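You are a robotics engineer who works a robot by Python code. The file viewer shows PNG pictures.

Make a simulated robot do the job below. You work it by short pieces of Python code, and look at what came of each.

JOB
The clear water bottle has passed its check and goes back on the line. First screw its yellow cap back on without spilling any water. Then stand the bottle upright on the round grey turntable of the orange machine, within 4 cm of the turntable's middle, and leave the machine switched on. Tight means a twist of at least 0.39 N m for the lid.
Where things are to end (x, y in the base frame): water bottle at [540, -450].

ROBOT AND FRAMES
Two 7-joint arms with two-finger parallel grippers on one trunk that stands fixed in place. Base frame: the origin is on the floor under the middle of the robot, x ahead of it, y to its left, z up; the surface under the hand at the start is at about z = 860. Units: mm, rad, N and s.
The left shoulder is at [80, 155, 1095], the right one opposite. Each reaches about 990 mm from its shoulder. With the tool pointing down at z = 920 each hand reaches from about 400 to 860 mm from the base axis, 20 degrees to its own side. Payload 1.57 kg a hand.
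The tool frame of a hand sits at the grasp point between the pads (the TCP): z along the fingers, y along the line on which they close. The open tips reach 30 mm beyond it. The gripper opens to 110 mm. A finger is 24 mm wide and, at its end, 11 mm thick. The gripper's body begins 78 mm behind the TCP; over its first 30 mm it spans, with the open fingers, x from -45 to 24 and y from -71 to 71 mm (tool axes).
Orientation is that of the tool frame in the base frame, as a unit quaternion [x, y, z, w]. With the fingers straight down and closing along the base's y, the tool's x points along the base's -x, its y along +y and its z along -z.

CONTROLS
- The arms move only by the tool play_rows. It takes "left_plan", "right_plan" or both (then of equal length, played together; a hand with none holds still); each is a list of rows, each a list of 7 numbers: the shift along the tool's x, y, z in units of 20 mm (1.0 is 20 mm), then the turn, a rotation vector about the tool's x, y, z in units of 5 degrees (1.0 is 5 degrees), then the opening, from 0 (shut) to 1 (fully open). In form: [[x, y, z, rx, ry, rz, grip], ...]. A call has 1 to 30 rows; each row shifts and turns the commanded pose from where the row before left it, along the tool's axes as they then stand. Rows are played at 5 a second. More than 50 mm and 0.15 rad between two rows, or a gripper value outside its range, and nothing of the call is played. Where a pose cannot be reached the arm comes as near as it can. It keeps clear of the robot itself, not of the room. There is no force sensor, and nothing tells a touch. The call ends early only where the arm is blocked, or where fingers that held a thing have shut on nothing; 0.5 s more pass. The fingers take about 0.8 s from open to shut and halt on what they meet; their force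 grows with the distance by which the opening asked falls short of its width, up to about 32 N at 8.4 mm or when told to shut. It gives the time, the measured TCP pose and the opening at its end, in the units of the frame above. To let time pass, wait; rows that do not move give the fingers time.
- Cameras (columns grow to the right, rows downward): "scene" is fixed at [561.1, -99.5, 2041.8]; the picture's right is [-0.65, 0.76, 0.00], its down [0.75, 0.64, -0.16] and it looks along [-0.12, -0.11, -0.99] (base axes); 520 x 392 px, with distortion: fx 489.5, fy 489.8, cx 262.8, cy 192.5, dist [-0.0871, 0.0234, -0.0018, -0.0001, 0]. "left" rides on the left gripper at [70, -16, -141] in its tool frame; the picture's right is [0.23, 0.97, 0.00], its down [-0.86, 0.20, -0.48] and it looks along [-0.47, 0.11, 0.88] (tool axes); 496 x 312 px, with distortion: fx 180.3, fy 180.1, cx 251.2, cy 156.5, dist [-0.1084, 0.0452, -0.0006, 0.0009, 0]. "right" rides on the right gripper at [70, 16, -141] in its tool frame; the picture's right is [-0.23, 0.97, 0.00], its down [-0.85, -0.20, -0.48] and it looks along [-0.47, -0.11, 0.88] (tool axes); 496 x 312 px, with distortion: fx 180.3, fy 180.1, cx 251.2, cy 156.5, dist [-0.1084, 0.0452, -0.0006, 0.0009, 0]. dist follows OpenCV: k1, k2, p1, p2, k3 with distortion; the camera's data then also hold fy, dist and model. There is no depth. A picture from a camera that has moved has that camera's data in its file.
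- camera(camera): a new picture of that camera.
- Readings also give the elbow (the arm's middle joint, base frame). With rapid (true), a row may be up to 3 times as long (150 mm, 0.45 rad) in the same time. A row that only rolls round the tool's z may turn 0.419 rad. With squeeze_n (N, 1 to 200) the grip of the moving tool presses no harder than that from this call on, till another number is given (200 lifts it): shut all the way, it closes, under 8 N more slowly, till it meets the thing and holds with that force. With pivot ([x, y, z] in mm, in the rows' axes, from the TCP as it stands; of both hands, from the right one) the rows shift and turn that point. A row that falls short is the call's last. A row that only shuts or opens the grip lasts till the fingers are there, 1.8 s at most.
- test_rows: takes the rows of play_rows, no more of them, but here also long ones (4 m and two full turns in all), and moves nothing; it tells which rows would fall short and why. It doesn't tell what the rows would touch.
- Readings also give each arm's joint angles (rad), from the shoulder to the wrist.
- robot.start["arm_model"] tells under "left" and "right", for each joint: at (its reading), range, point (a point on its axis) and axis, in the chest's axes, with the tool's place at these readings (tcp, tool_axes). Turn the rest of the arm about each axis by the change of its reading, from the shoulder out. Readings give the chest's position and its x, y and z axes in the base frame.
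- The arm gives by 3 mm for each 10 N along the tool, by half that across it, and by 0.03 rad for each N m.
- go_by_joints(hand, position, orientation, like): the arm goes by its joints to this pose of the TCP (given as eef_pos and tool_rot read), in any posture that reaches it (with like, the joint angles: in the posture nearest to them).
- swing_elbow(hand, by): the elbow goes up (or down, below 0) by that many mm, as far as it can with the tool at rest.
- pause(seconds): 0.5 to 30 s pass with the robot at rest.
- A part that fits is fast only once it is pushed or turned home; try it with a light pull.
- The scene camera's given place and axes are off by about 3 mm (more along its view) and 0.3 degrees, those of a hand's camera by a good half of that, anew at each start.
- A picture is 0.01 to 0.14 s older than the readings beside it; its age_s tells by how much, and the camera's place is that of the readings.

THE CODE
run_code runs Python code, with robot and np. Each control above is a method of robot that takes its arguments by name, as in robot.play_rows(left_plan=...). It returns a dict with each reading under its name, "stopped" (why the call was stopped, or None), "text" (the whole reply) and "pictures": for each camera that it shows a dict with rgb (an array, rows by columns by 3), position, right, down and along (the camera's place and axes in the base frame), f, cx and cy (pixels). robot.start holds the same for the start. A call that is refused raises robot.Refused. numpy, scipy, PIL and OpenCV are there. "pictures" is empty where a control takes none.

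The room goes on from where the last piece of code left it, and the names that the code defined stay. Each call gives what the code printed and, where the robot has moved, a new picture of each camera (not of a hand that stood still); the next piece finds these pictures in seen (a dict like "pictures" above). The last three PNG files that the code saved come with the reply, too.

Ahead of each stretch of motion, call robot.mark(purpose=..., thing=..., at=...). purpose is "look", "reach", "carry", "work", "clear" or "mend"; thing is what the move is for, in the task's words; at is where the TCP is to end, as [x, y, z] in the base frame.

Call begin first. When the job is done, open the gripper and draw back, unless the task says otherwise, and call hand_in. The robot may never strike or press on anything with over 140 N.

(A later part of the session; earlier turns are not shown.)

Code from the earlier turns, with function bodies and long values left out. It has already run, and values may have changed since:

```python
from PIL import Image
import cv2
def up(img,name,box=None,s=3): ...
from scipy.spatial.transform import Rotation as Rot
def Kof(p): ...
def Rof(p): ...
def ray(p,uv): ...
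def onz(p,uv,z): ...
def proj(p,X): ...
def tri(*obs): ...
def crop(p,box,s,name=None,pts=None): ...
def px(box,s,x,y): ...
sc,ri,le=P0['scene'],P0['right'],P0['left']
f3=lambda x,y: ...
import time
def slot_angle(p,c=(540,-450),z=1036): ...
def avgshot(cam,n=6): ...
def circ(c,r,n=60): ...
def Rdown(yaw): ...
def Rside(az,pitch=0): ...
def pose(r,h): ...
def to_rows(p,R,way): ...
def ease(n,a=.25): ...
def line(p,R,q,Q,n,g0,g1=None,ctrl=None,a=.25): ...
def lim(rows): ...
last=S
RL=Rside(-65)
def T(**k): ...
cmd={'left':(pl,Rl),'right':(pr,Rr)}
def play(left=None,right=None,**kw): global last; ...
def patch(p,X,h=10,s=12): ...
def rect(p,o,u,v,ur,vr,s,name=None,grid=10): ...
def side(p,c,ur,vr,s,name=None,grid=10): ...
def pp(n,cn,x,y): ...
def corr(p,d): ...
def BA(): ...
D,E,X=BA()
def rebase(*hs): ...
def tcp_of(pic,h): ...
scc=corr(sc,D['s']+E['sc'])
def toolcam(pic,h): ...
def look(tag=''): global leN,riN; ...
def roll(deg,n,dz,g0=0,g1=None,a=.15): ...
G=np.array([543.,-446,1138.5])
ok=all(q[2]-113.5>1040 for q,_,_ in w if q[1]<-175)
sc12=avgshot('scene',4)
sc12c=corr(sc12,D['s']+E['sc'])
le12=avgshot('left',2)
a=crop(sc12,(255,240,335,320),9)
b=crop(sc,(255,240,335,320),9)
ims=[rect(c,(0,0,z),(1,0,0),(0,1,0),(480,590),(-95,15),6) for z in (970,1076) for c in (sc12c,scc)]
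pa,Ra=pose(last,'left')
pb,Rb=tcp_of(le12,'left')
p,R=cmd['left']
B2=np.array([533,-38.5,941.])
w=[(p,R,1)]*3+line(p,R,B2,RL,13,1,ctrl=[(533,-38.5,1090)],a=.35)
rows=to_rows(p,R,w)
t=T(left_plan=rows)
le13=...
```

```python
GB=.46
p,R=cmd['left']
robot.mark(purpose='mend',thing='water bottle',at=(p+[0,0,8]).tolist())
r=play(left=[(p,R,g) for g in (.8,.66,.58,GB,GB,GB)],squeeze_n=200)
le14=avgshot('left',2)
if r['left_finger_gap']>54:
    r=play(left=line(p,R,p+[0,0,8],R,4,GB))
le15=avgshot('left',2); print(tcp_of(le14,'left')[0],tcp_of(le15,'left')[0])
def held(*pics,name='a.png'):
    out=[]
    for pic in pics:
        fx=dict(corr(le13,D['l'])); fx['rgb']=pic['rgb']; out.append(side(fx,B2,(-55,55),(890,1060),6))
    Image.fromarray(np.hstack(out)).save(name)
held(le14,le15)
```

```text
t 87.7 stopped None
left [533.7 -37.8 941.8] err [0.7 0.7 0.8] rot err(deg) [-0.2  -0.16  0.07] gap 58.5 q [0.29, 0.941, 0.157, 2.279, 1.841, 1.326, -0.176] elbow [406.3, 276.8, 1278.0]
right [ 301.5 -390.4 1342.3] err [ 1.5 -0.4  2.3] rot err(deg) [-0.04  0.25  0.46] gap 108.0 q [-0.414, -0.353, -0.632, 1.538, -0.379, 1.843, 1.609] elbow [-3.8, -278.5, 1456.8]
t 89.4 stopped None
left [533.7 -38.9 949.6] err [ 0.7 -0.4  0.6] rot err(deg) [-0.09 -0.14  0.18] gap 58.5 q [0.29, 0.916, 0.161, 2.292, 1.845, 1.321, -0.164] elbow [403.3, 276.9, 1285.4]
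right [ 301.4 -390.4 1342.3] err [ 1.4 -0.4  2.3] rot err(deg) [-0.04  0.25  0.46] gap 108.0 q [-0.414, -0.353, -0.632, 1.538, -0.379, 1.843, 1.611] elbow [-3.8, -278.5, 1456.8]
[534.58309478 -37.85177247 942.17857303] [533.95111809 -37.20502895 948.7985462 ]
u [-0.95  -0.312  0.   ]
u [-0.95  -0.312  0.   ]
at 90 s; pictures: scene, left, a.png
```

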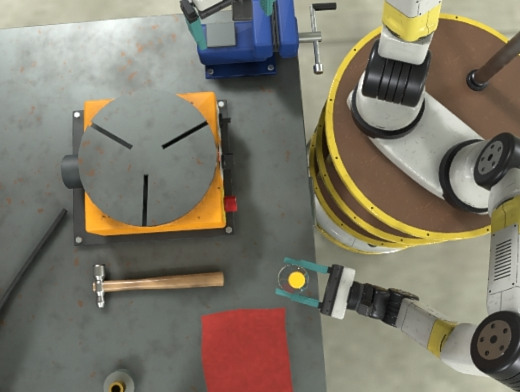

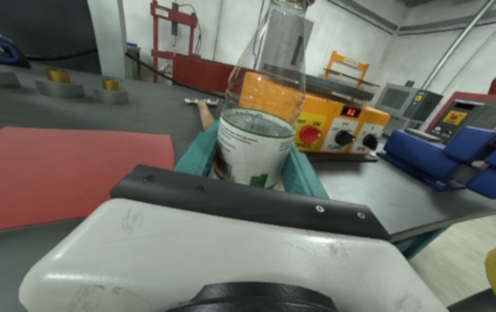

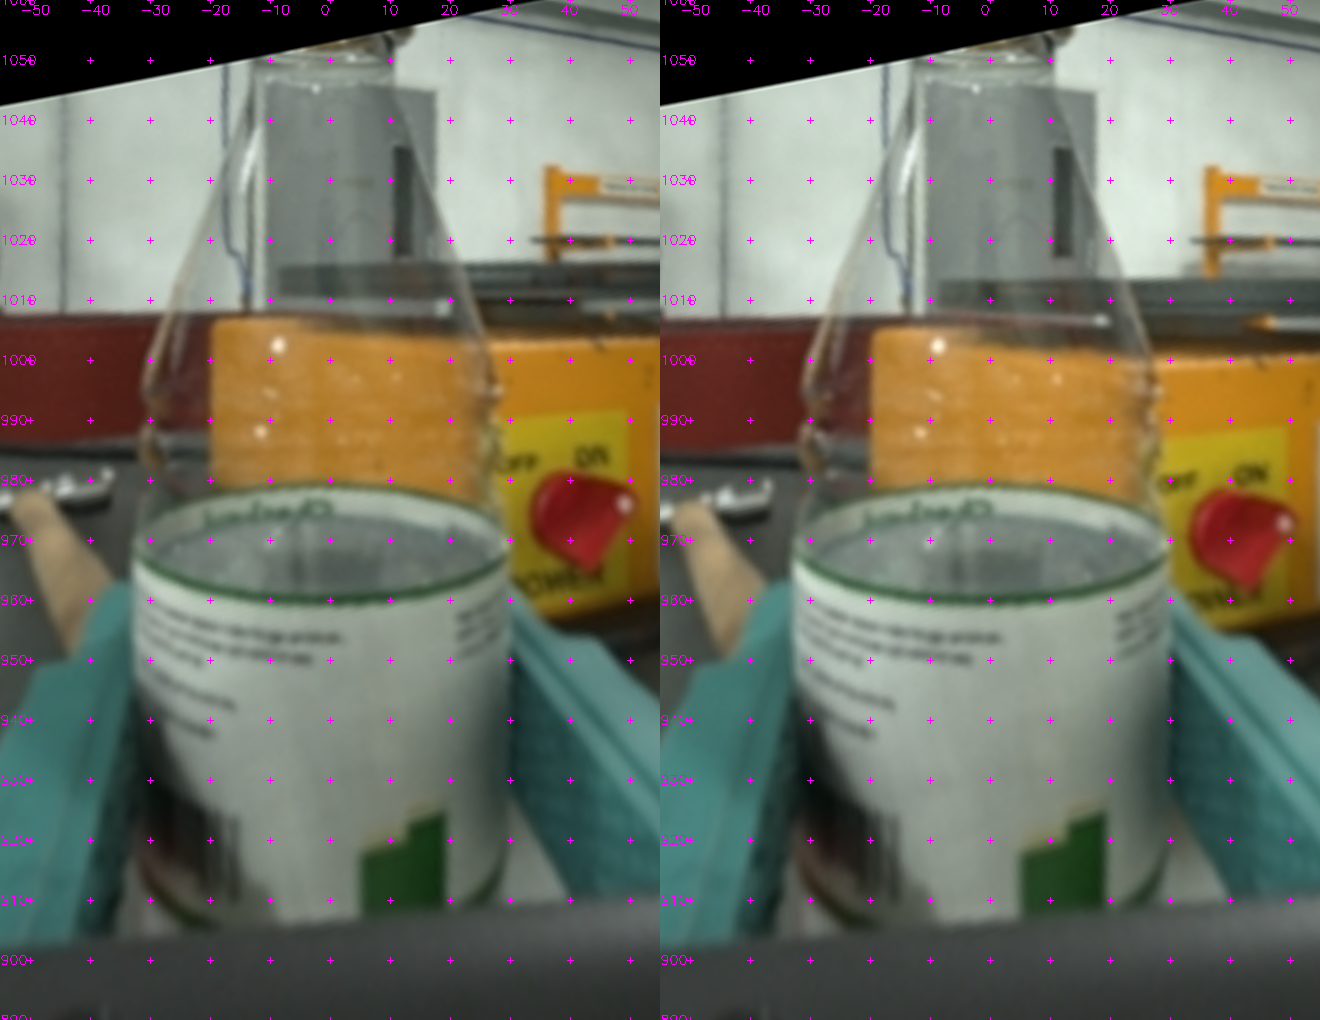

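```python
le16=avgshot('left',4)
def slip(a,b):
    o=[]
    for pic in (a,b):
        fx=dict(corr(le13,D['l'])); fx['rgb']=pic['rgb']; o.append(rect(fx,(533,-38.5,0),(-.95,-.312,0),(0,0,1),(-28,26),(912,965),8,grid=0).mean(2).astype(np.float32))
    W=np.eye(2,3,dtype=np.float32); cc,W=cv2.findTransformECC(o[0],o[1],W,cv2.MOTION_TRANSLATION); return (W[:,2]/8).round(2),round(cc,3)
print(slip(le14,le15),slip(le14,le16))
p,R=cmd['left']; G=np.array([542.5,-446,941+164.5])
w=line(p,R,G+[0,0,14],R,30,GB,ctrl=[p+[0,0,245],(540,-230,1165)],a=.3)
rows=to_rows(p,R,w); t=T(left_plan=rows); print(lim(rows),t); print([(round(q[1]),round(q[2]-80.5)) for q,_,_ in w])
```

```text
(array([ 0.04, -0.  ], dtype=float32), 0.997) (array([0.05, 0.  ], dtype=float32), 0.996)
(np.float64(28.0), np.float64(0.0)) every row is in reach
[(-39, 870), (-39, 876), (-39, 886), (-40, 898), (-41, 914), (-44, 931), (-48, 951), (-54, 971), (-63, 991), (-75, 1009), (-89, 1025), (-104, 1038), (-122, 1048), (-141, 1057), (-161, 1063), (-183, 1067), (-207, 1069), (-232, 1070), (-257, 1069), (-284, 1067), (-312, 1063), (-339, 1059), (-364, 1055), (-385, 1051), (-404, 1048), (-419, 1045), (-431, 1042), (-439, 1040), (-444, 1039), (-446, 1039)]
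at 93 s; pictures: scene
```

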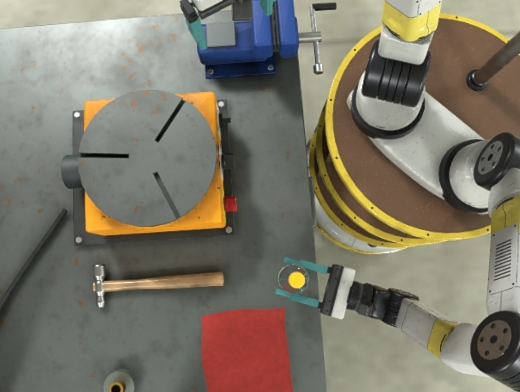

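```python
robot.mark(purpose='carry',thing='water bottle',at=G.tolist())
r=play(left=w)
le17=avgshot('left',1); ri17=avgshot('right',1); sc17=corr(avgshot('scene',1),D['s']+E['sc']); ri17c=corr(ri17,D['r'])
pL=(pose(r,'left')[0]+tcp_of(le17,'left')[0])/2; print(pL)
pts=np.vstack([circ(pL+[0,0,-81],31,30),circ(pL+[0,0,-21],32.5,30),circ(pL+[0,0,135],15.5,20)])
crop(ri17,(280,0,496,140),6,'a.png',proj(ri17c,pts))
Image.fromarray(np.hstack([rect(sc17,(0,0,z),(1,0,0),(0,1,0),(470,620),(-520,-370),4,grid=20) for z in (1025,pL[2]+135)])).save('b.png')
try: print(slip(le14,le17))
except Exception as e: print('ecc',e)
held(le14,le17,name='c.png')
```

```text
t 100.3 stopped None
left [ 542. -446. 1120.] err [-0.5  0.   0.5] rot err(deg) [-0.04 -0.07  0.  ] gap 58.5 q [-0.511, 0.85, 0.415, 1.801, 2.773, 0.829, -0.182] elbow [350.2, 25.3, 1351.1]
right [ 300.8 -388.9 1342.5] err [0.8 1.1 2.5] rot err(deg) [-0.04  0.25  0.46] gap 108.0 q [-0.414, -0.353, -0.628, 1.538, -0.379, 1.843, 1.613] elbow [-3.8, -278.5, 1456.8]
[ 542.62915461 -445.58610181 1119.62270296]
(array([ 0.37, -0.01], dtype=float32), 0.972)
u [-0.95  -0.312  0.   ]
u [-0.95  -0.312  0.   ]
at 101 s; pictures: scene, left, a.png, b.png, c.png
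```

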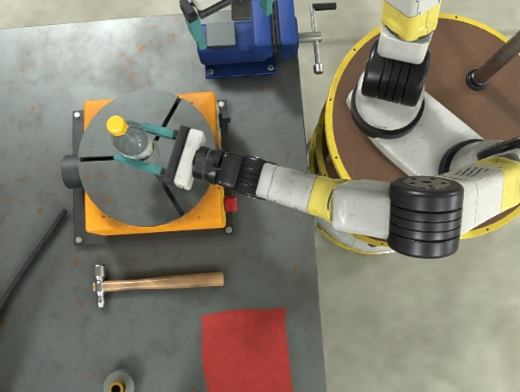

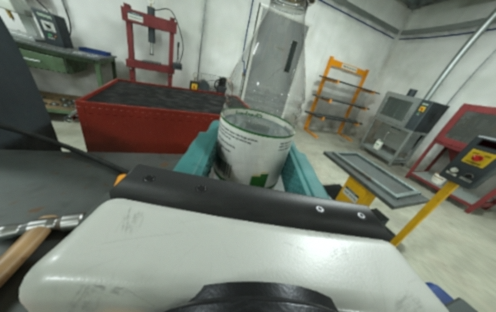

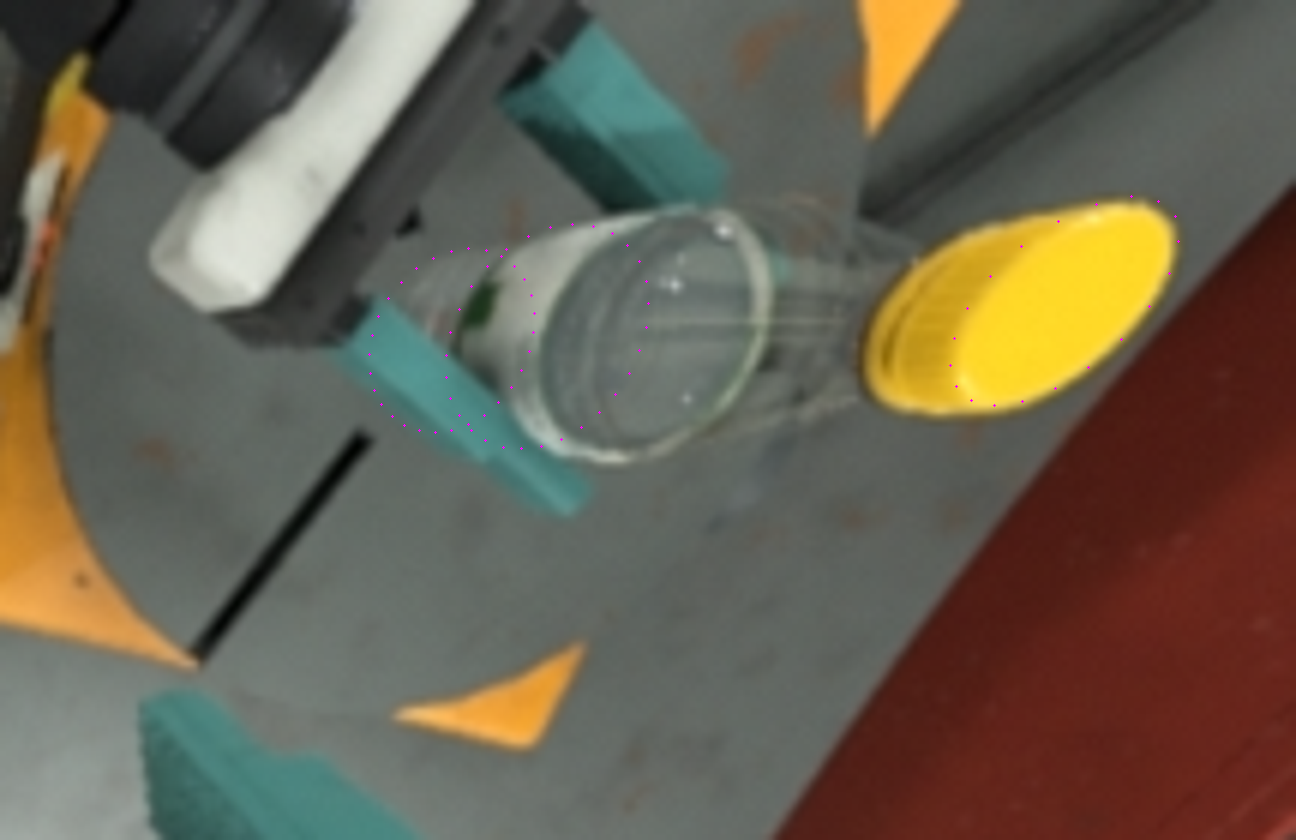

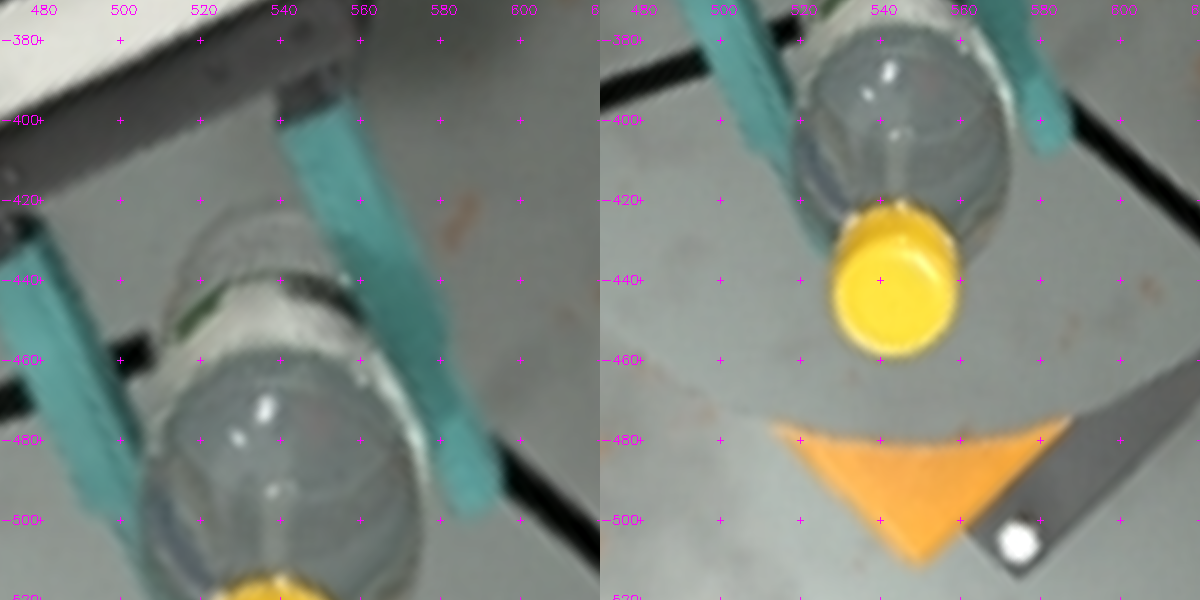

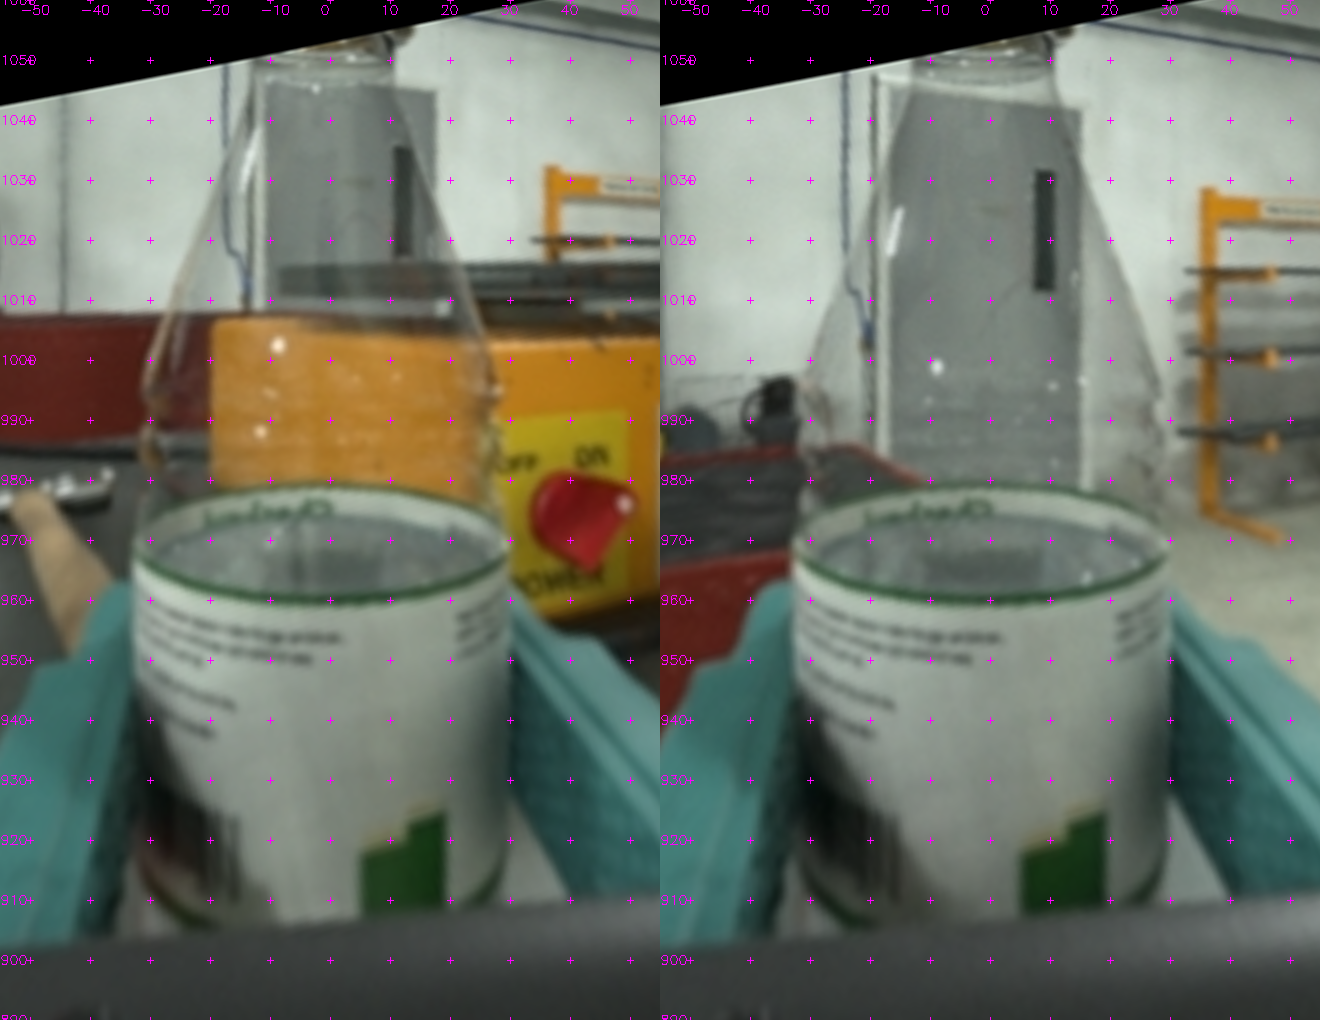

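```python
p,R=cmd['left']; q=p+[0,0,-14.5]; back=q-R[:,2]*200+[0,0,45]
w1=line(p,R,q,R,6,GB,a=.4); w2=[(q,R,g) for g in (.56,.68,.85,1,1,1)]+line(q,R,back,R,12,1,ctrl=[q-R[:,2]*100+[0,0,5]],a=.3)
t=T(left_plan=to_rows(p,R,w1+w2)); print(t)
if t.startswith('every'):
    robot.mark(purpose='carry',thing='water bottle',at=q.tolist())
    r=play(left=w1)
    if not r['stopped']:
        robot.mark(purpose='clear',thing='water bottle',at=back.round(0).tolist())
        r=play(left=w2)
le18=avgshot('left',1); sc18=corr(avgshot('scene',1),D['s']+E['sc'])
side(corr(le18,D['l']),(543,-446),(-70,70),(1010,1260),5,'a.png')
Image.fromarray(np.hstack([rect(sc18,(0,0,z),(1,0,0),(0,1,0),(470,620),(-520,-370),4,grid=20) for z in (1025,1241)])).save('b.png')
up(sc18['rgb'],'c.png',s=3)
```

```text
every row is in reach
t 104.8 stopped None
left [ 542.2 -445.  1106.3] err [-0.3  1.   1.3] rot err(deg) [-0.17 -0.27  0.18] gap 58.5 q [-0.51, 0.874, 0.41, 1.803, 2.765, 0.853, -0.187] elbow [355.0, 22.2, 1340.3]
right [ 300.7 -388.8 1342.6] err [0.7 1.2 2.6] rot err(deg) [-0.04  0.25  0.46] gap 108.0 q [-0.414, -0.353, -0.63, 1.538, -0.379, 1.843, 1.613] elbow [-3.8, -278.5, 1456.8]
t 109.4 stopped None
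left [ 458.4 -264.9 1150.6] err [ 0.4 -0.2  0.6] rot err(deg) [-0.04 -0.07  0.14] gap 109.8 q [-0.276, 0.456, 0.419, 2.402, 2.644, 1.065, -0.08] elbow [271.3, 137.8, 1439.6]
right [ 300.8 -388.8 1342.5] err [0.8 1.2 2.5] rot err(deg) [-0.04  0.25  0.46] gap 108.0 q [-0.414, -0.351, -0.634, 1.536, -0.377, 1.841, 1.609] elbow [-4.8, -278.2, 1458.5]
u [-0.926 -0.377  0.   ]
at 110 s; pictures: scene, left, a.png, b.png, c.png
```

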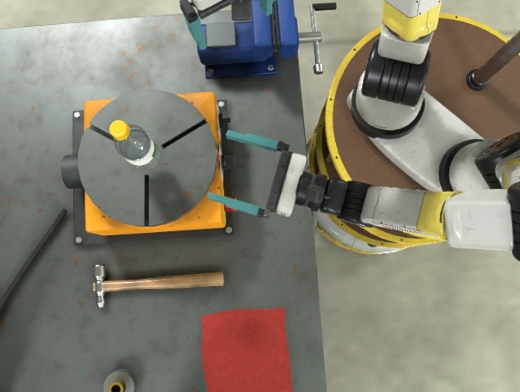

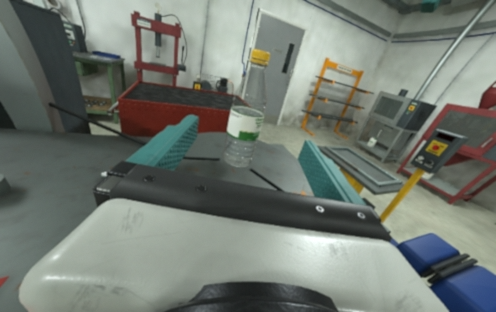

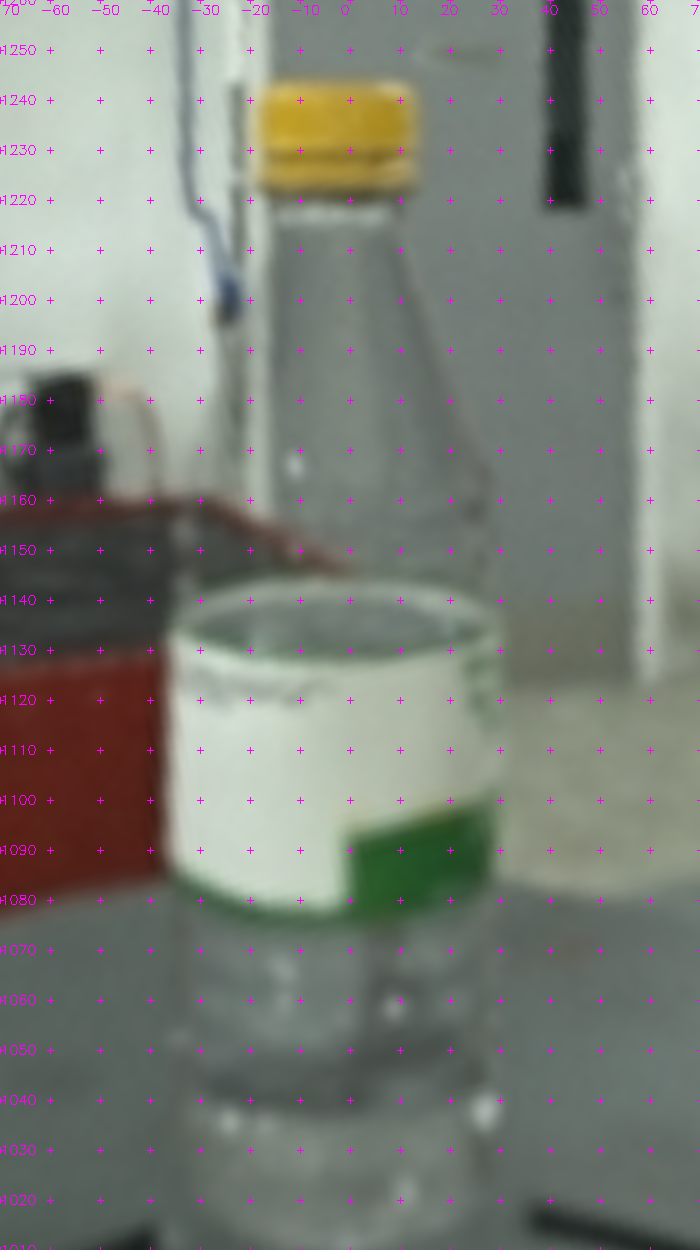

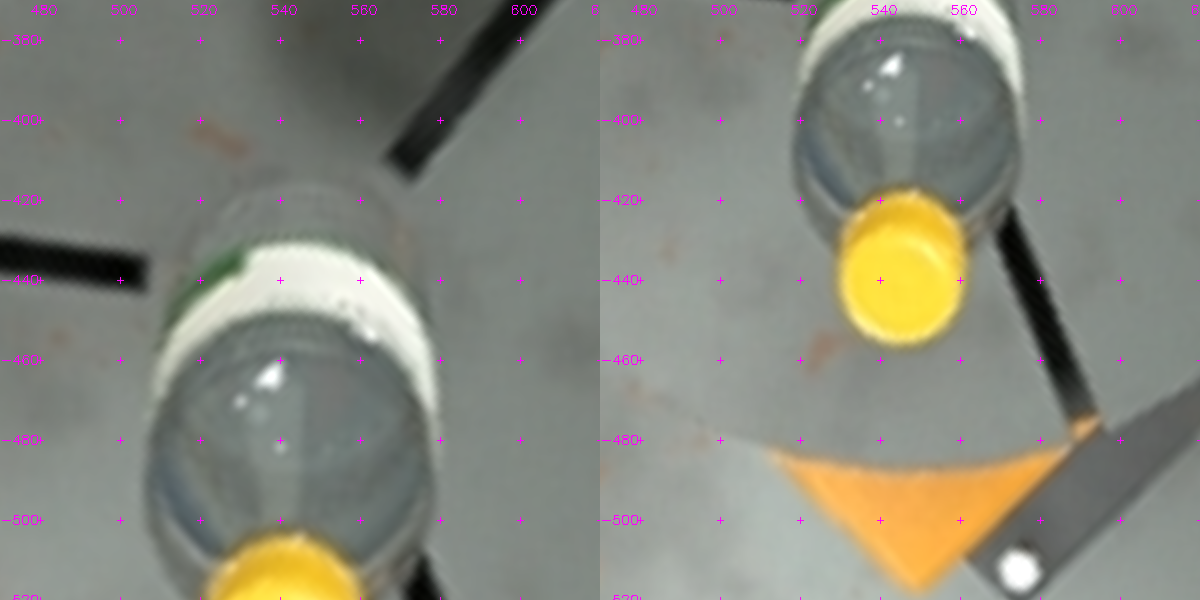

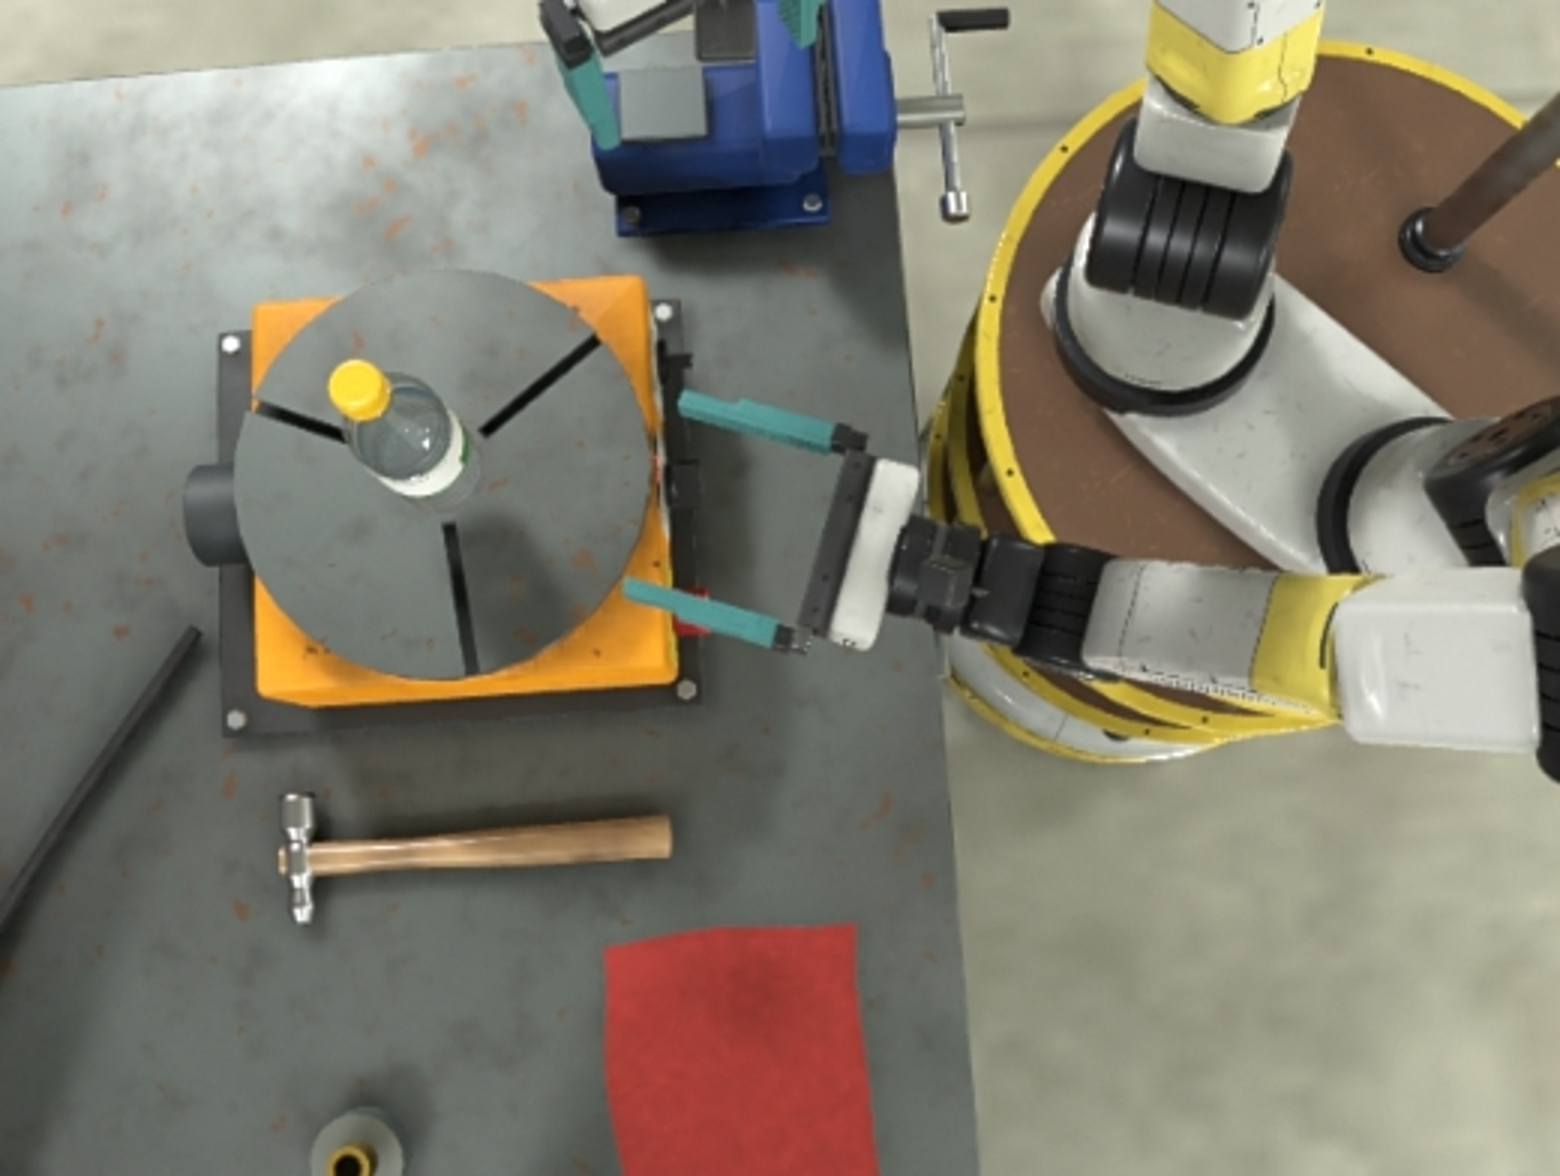

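```python
ims=[]
for i in range(4):
    s=corr(avgshot('scene',1),D['s']+E['sc']); l=avgshot('left',1)
    a=rect(s,(0,0,1238),(1,0,0),(0,1,0),(510,580),(-475,-405),4,grid=0).astype(int); m=(a[...,0]>190)&(a[...,1]>170)&(a[...,2]<120); yy,xx=np.nonzero(m)
    print(round(510+xx.mean()/4,1),round(-405-yy.mean()/4,1),round(slot_angle(s,(544,-444),1025),1))
    ims.append(side(corr(l,D['l']),(543,-446),(-45,45),(1005,1255),4,grid=0)); time.sleep(.6)
Image.fromarray(np.hstack(ims)).save('a.png')
crop(avgshot('right',1),(280,0,496,140),6,'b.png')
```

```text
548.7 -440.5 -41.4
u [-0.926 -0.378  0.   ]
548.5 -442.1 58.5
u [-0.926 -0.378  0.   ]
547.6 -443.0 32.5
u [-0.926 -0.378  0.   ]
545.8 -443.1 -26.8
u [-0.926 -0.378  0.   ]
at 117 s; pictures: a.png, b.png
```

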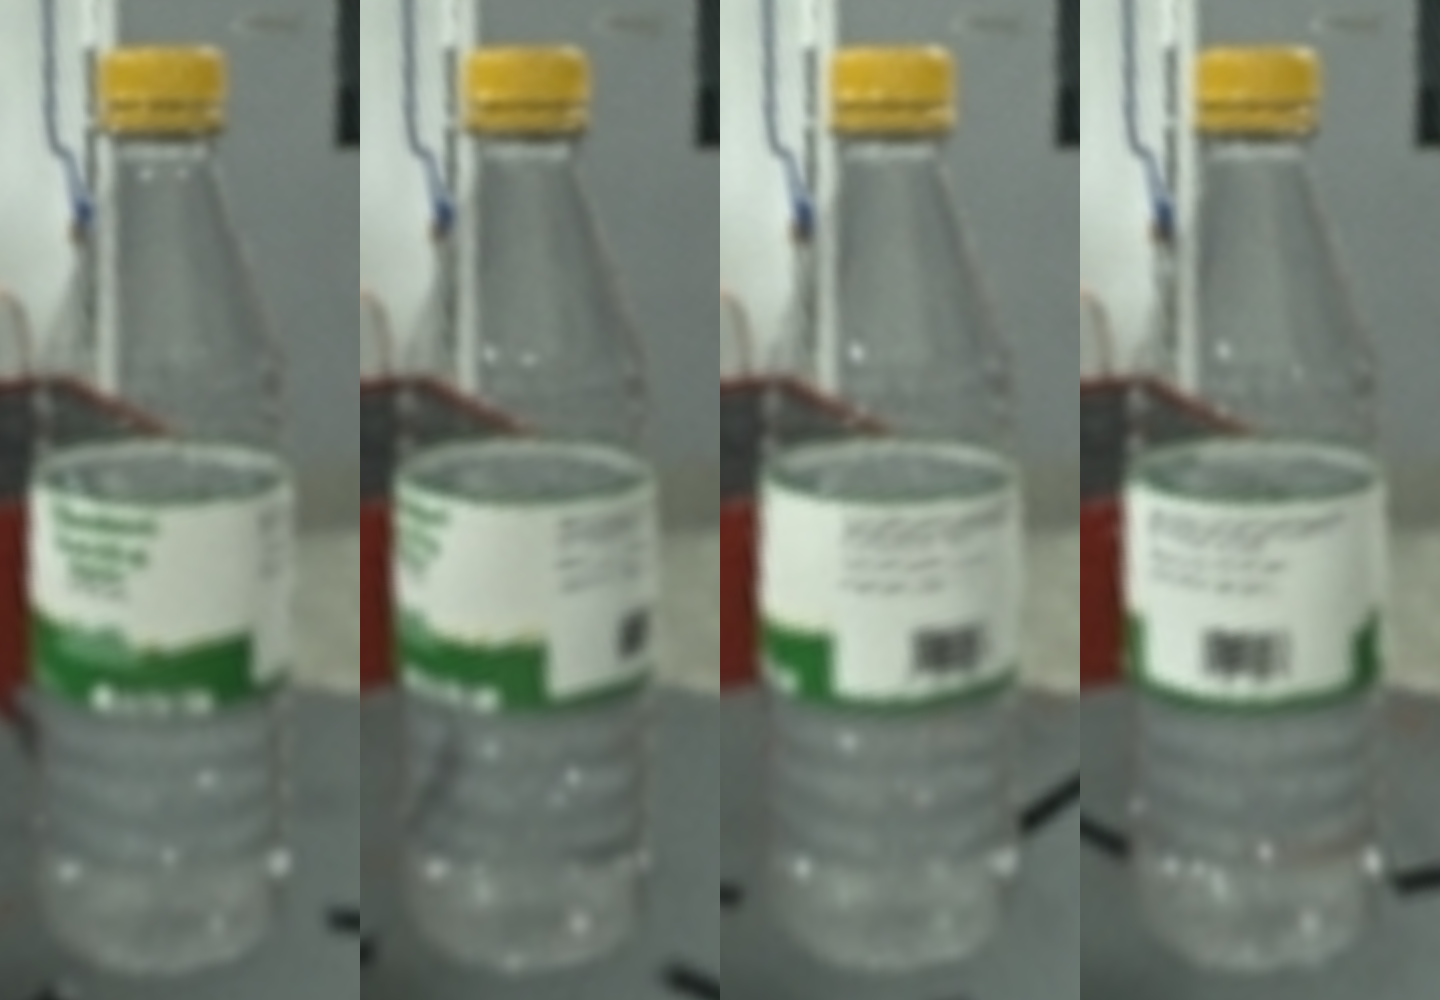

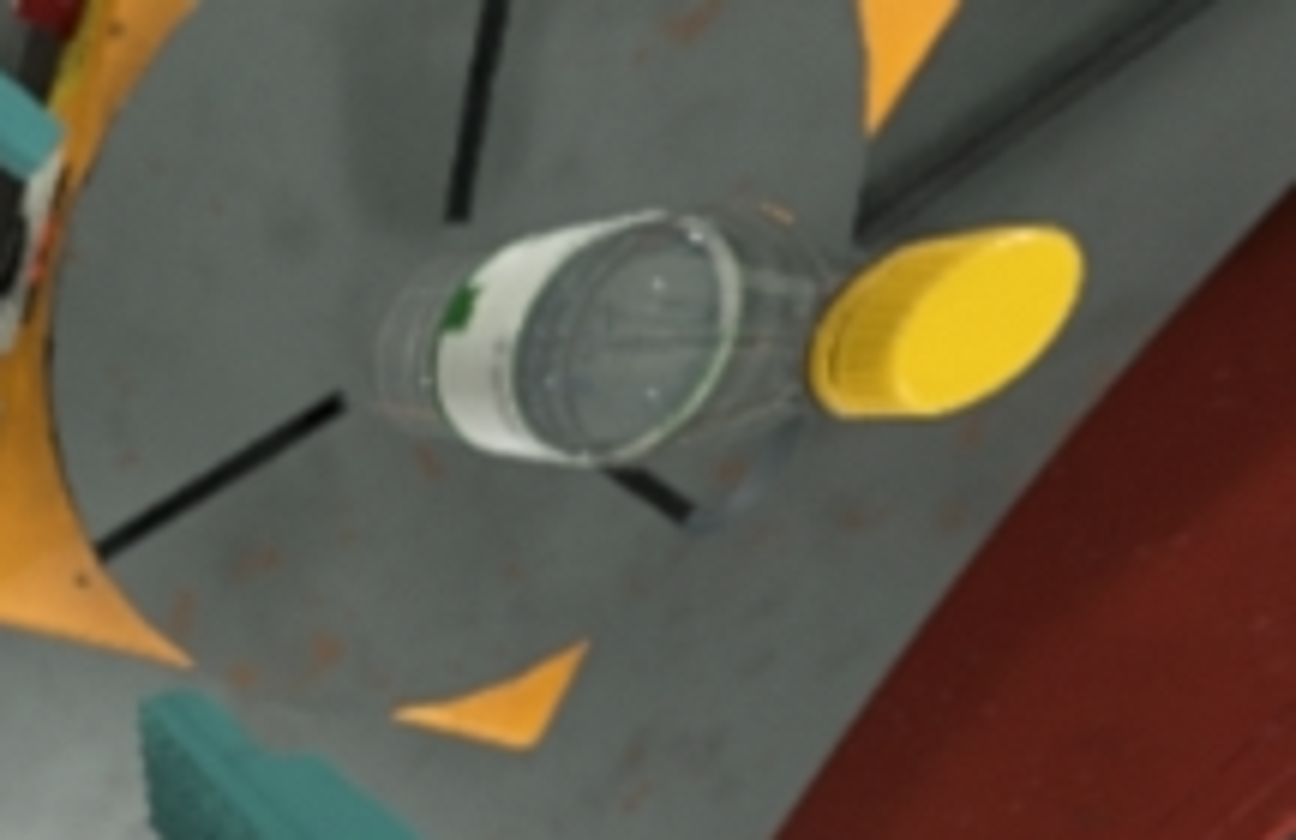

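Request:
hand_in()

```text
Handed in.
```

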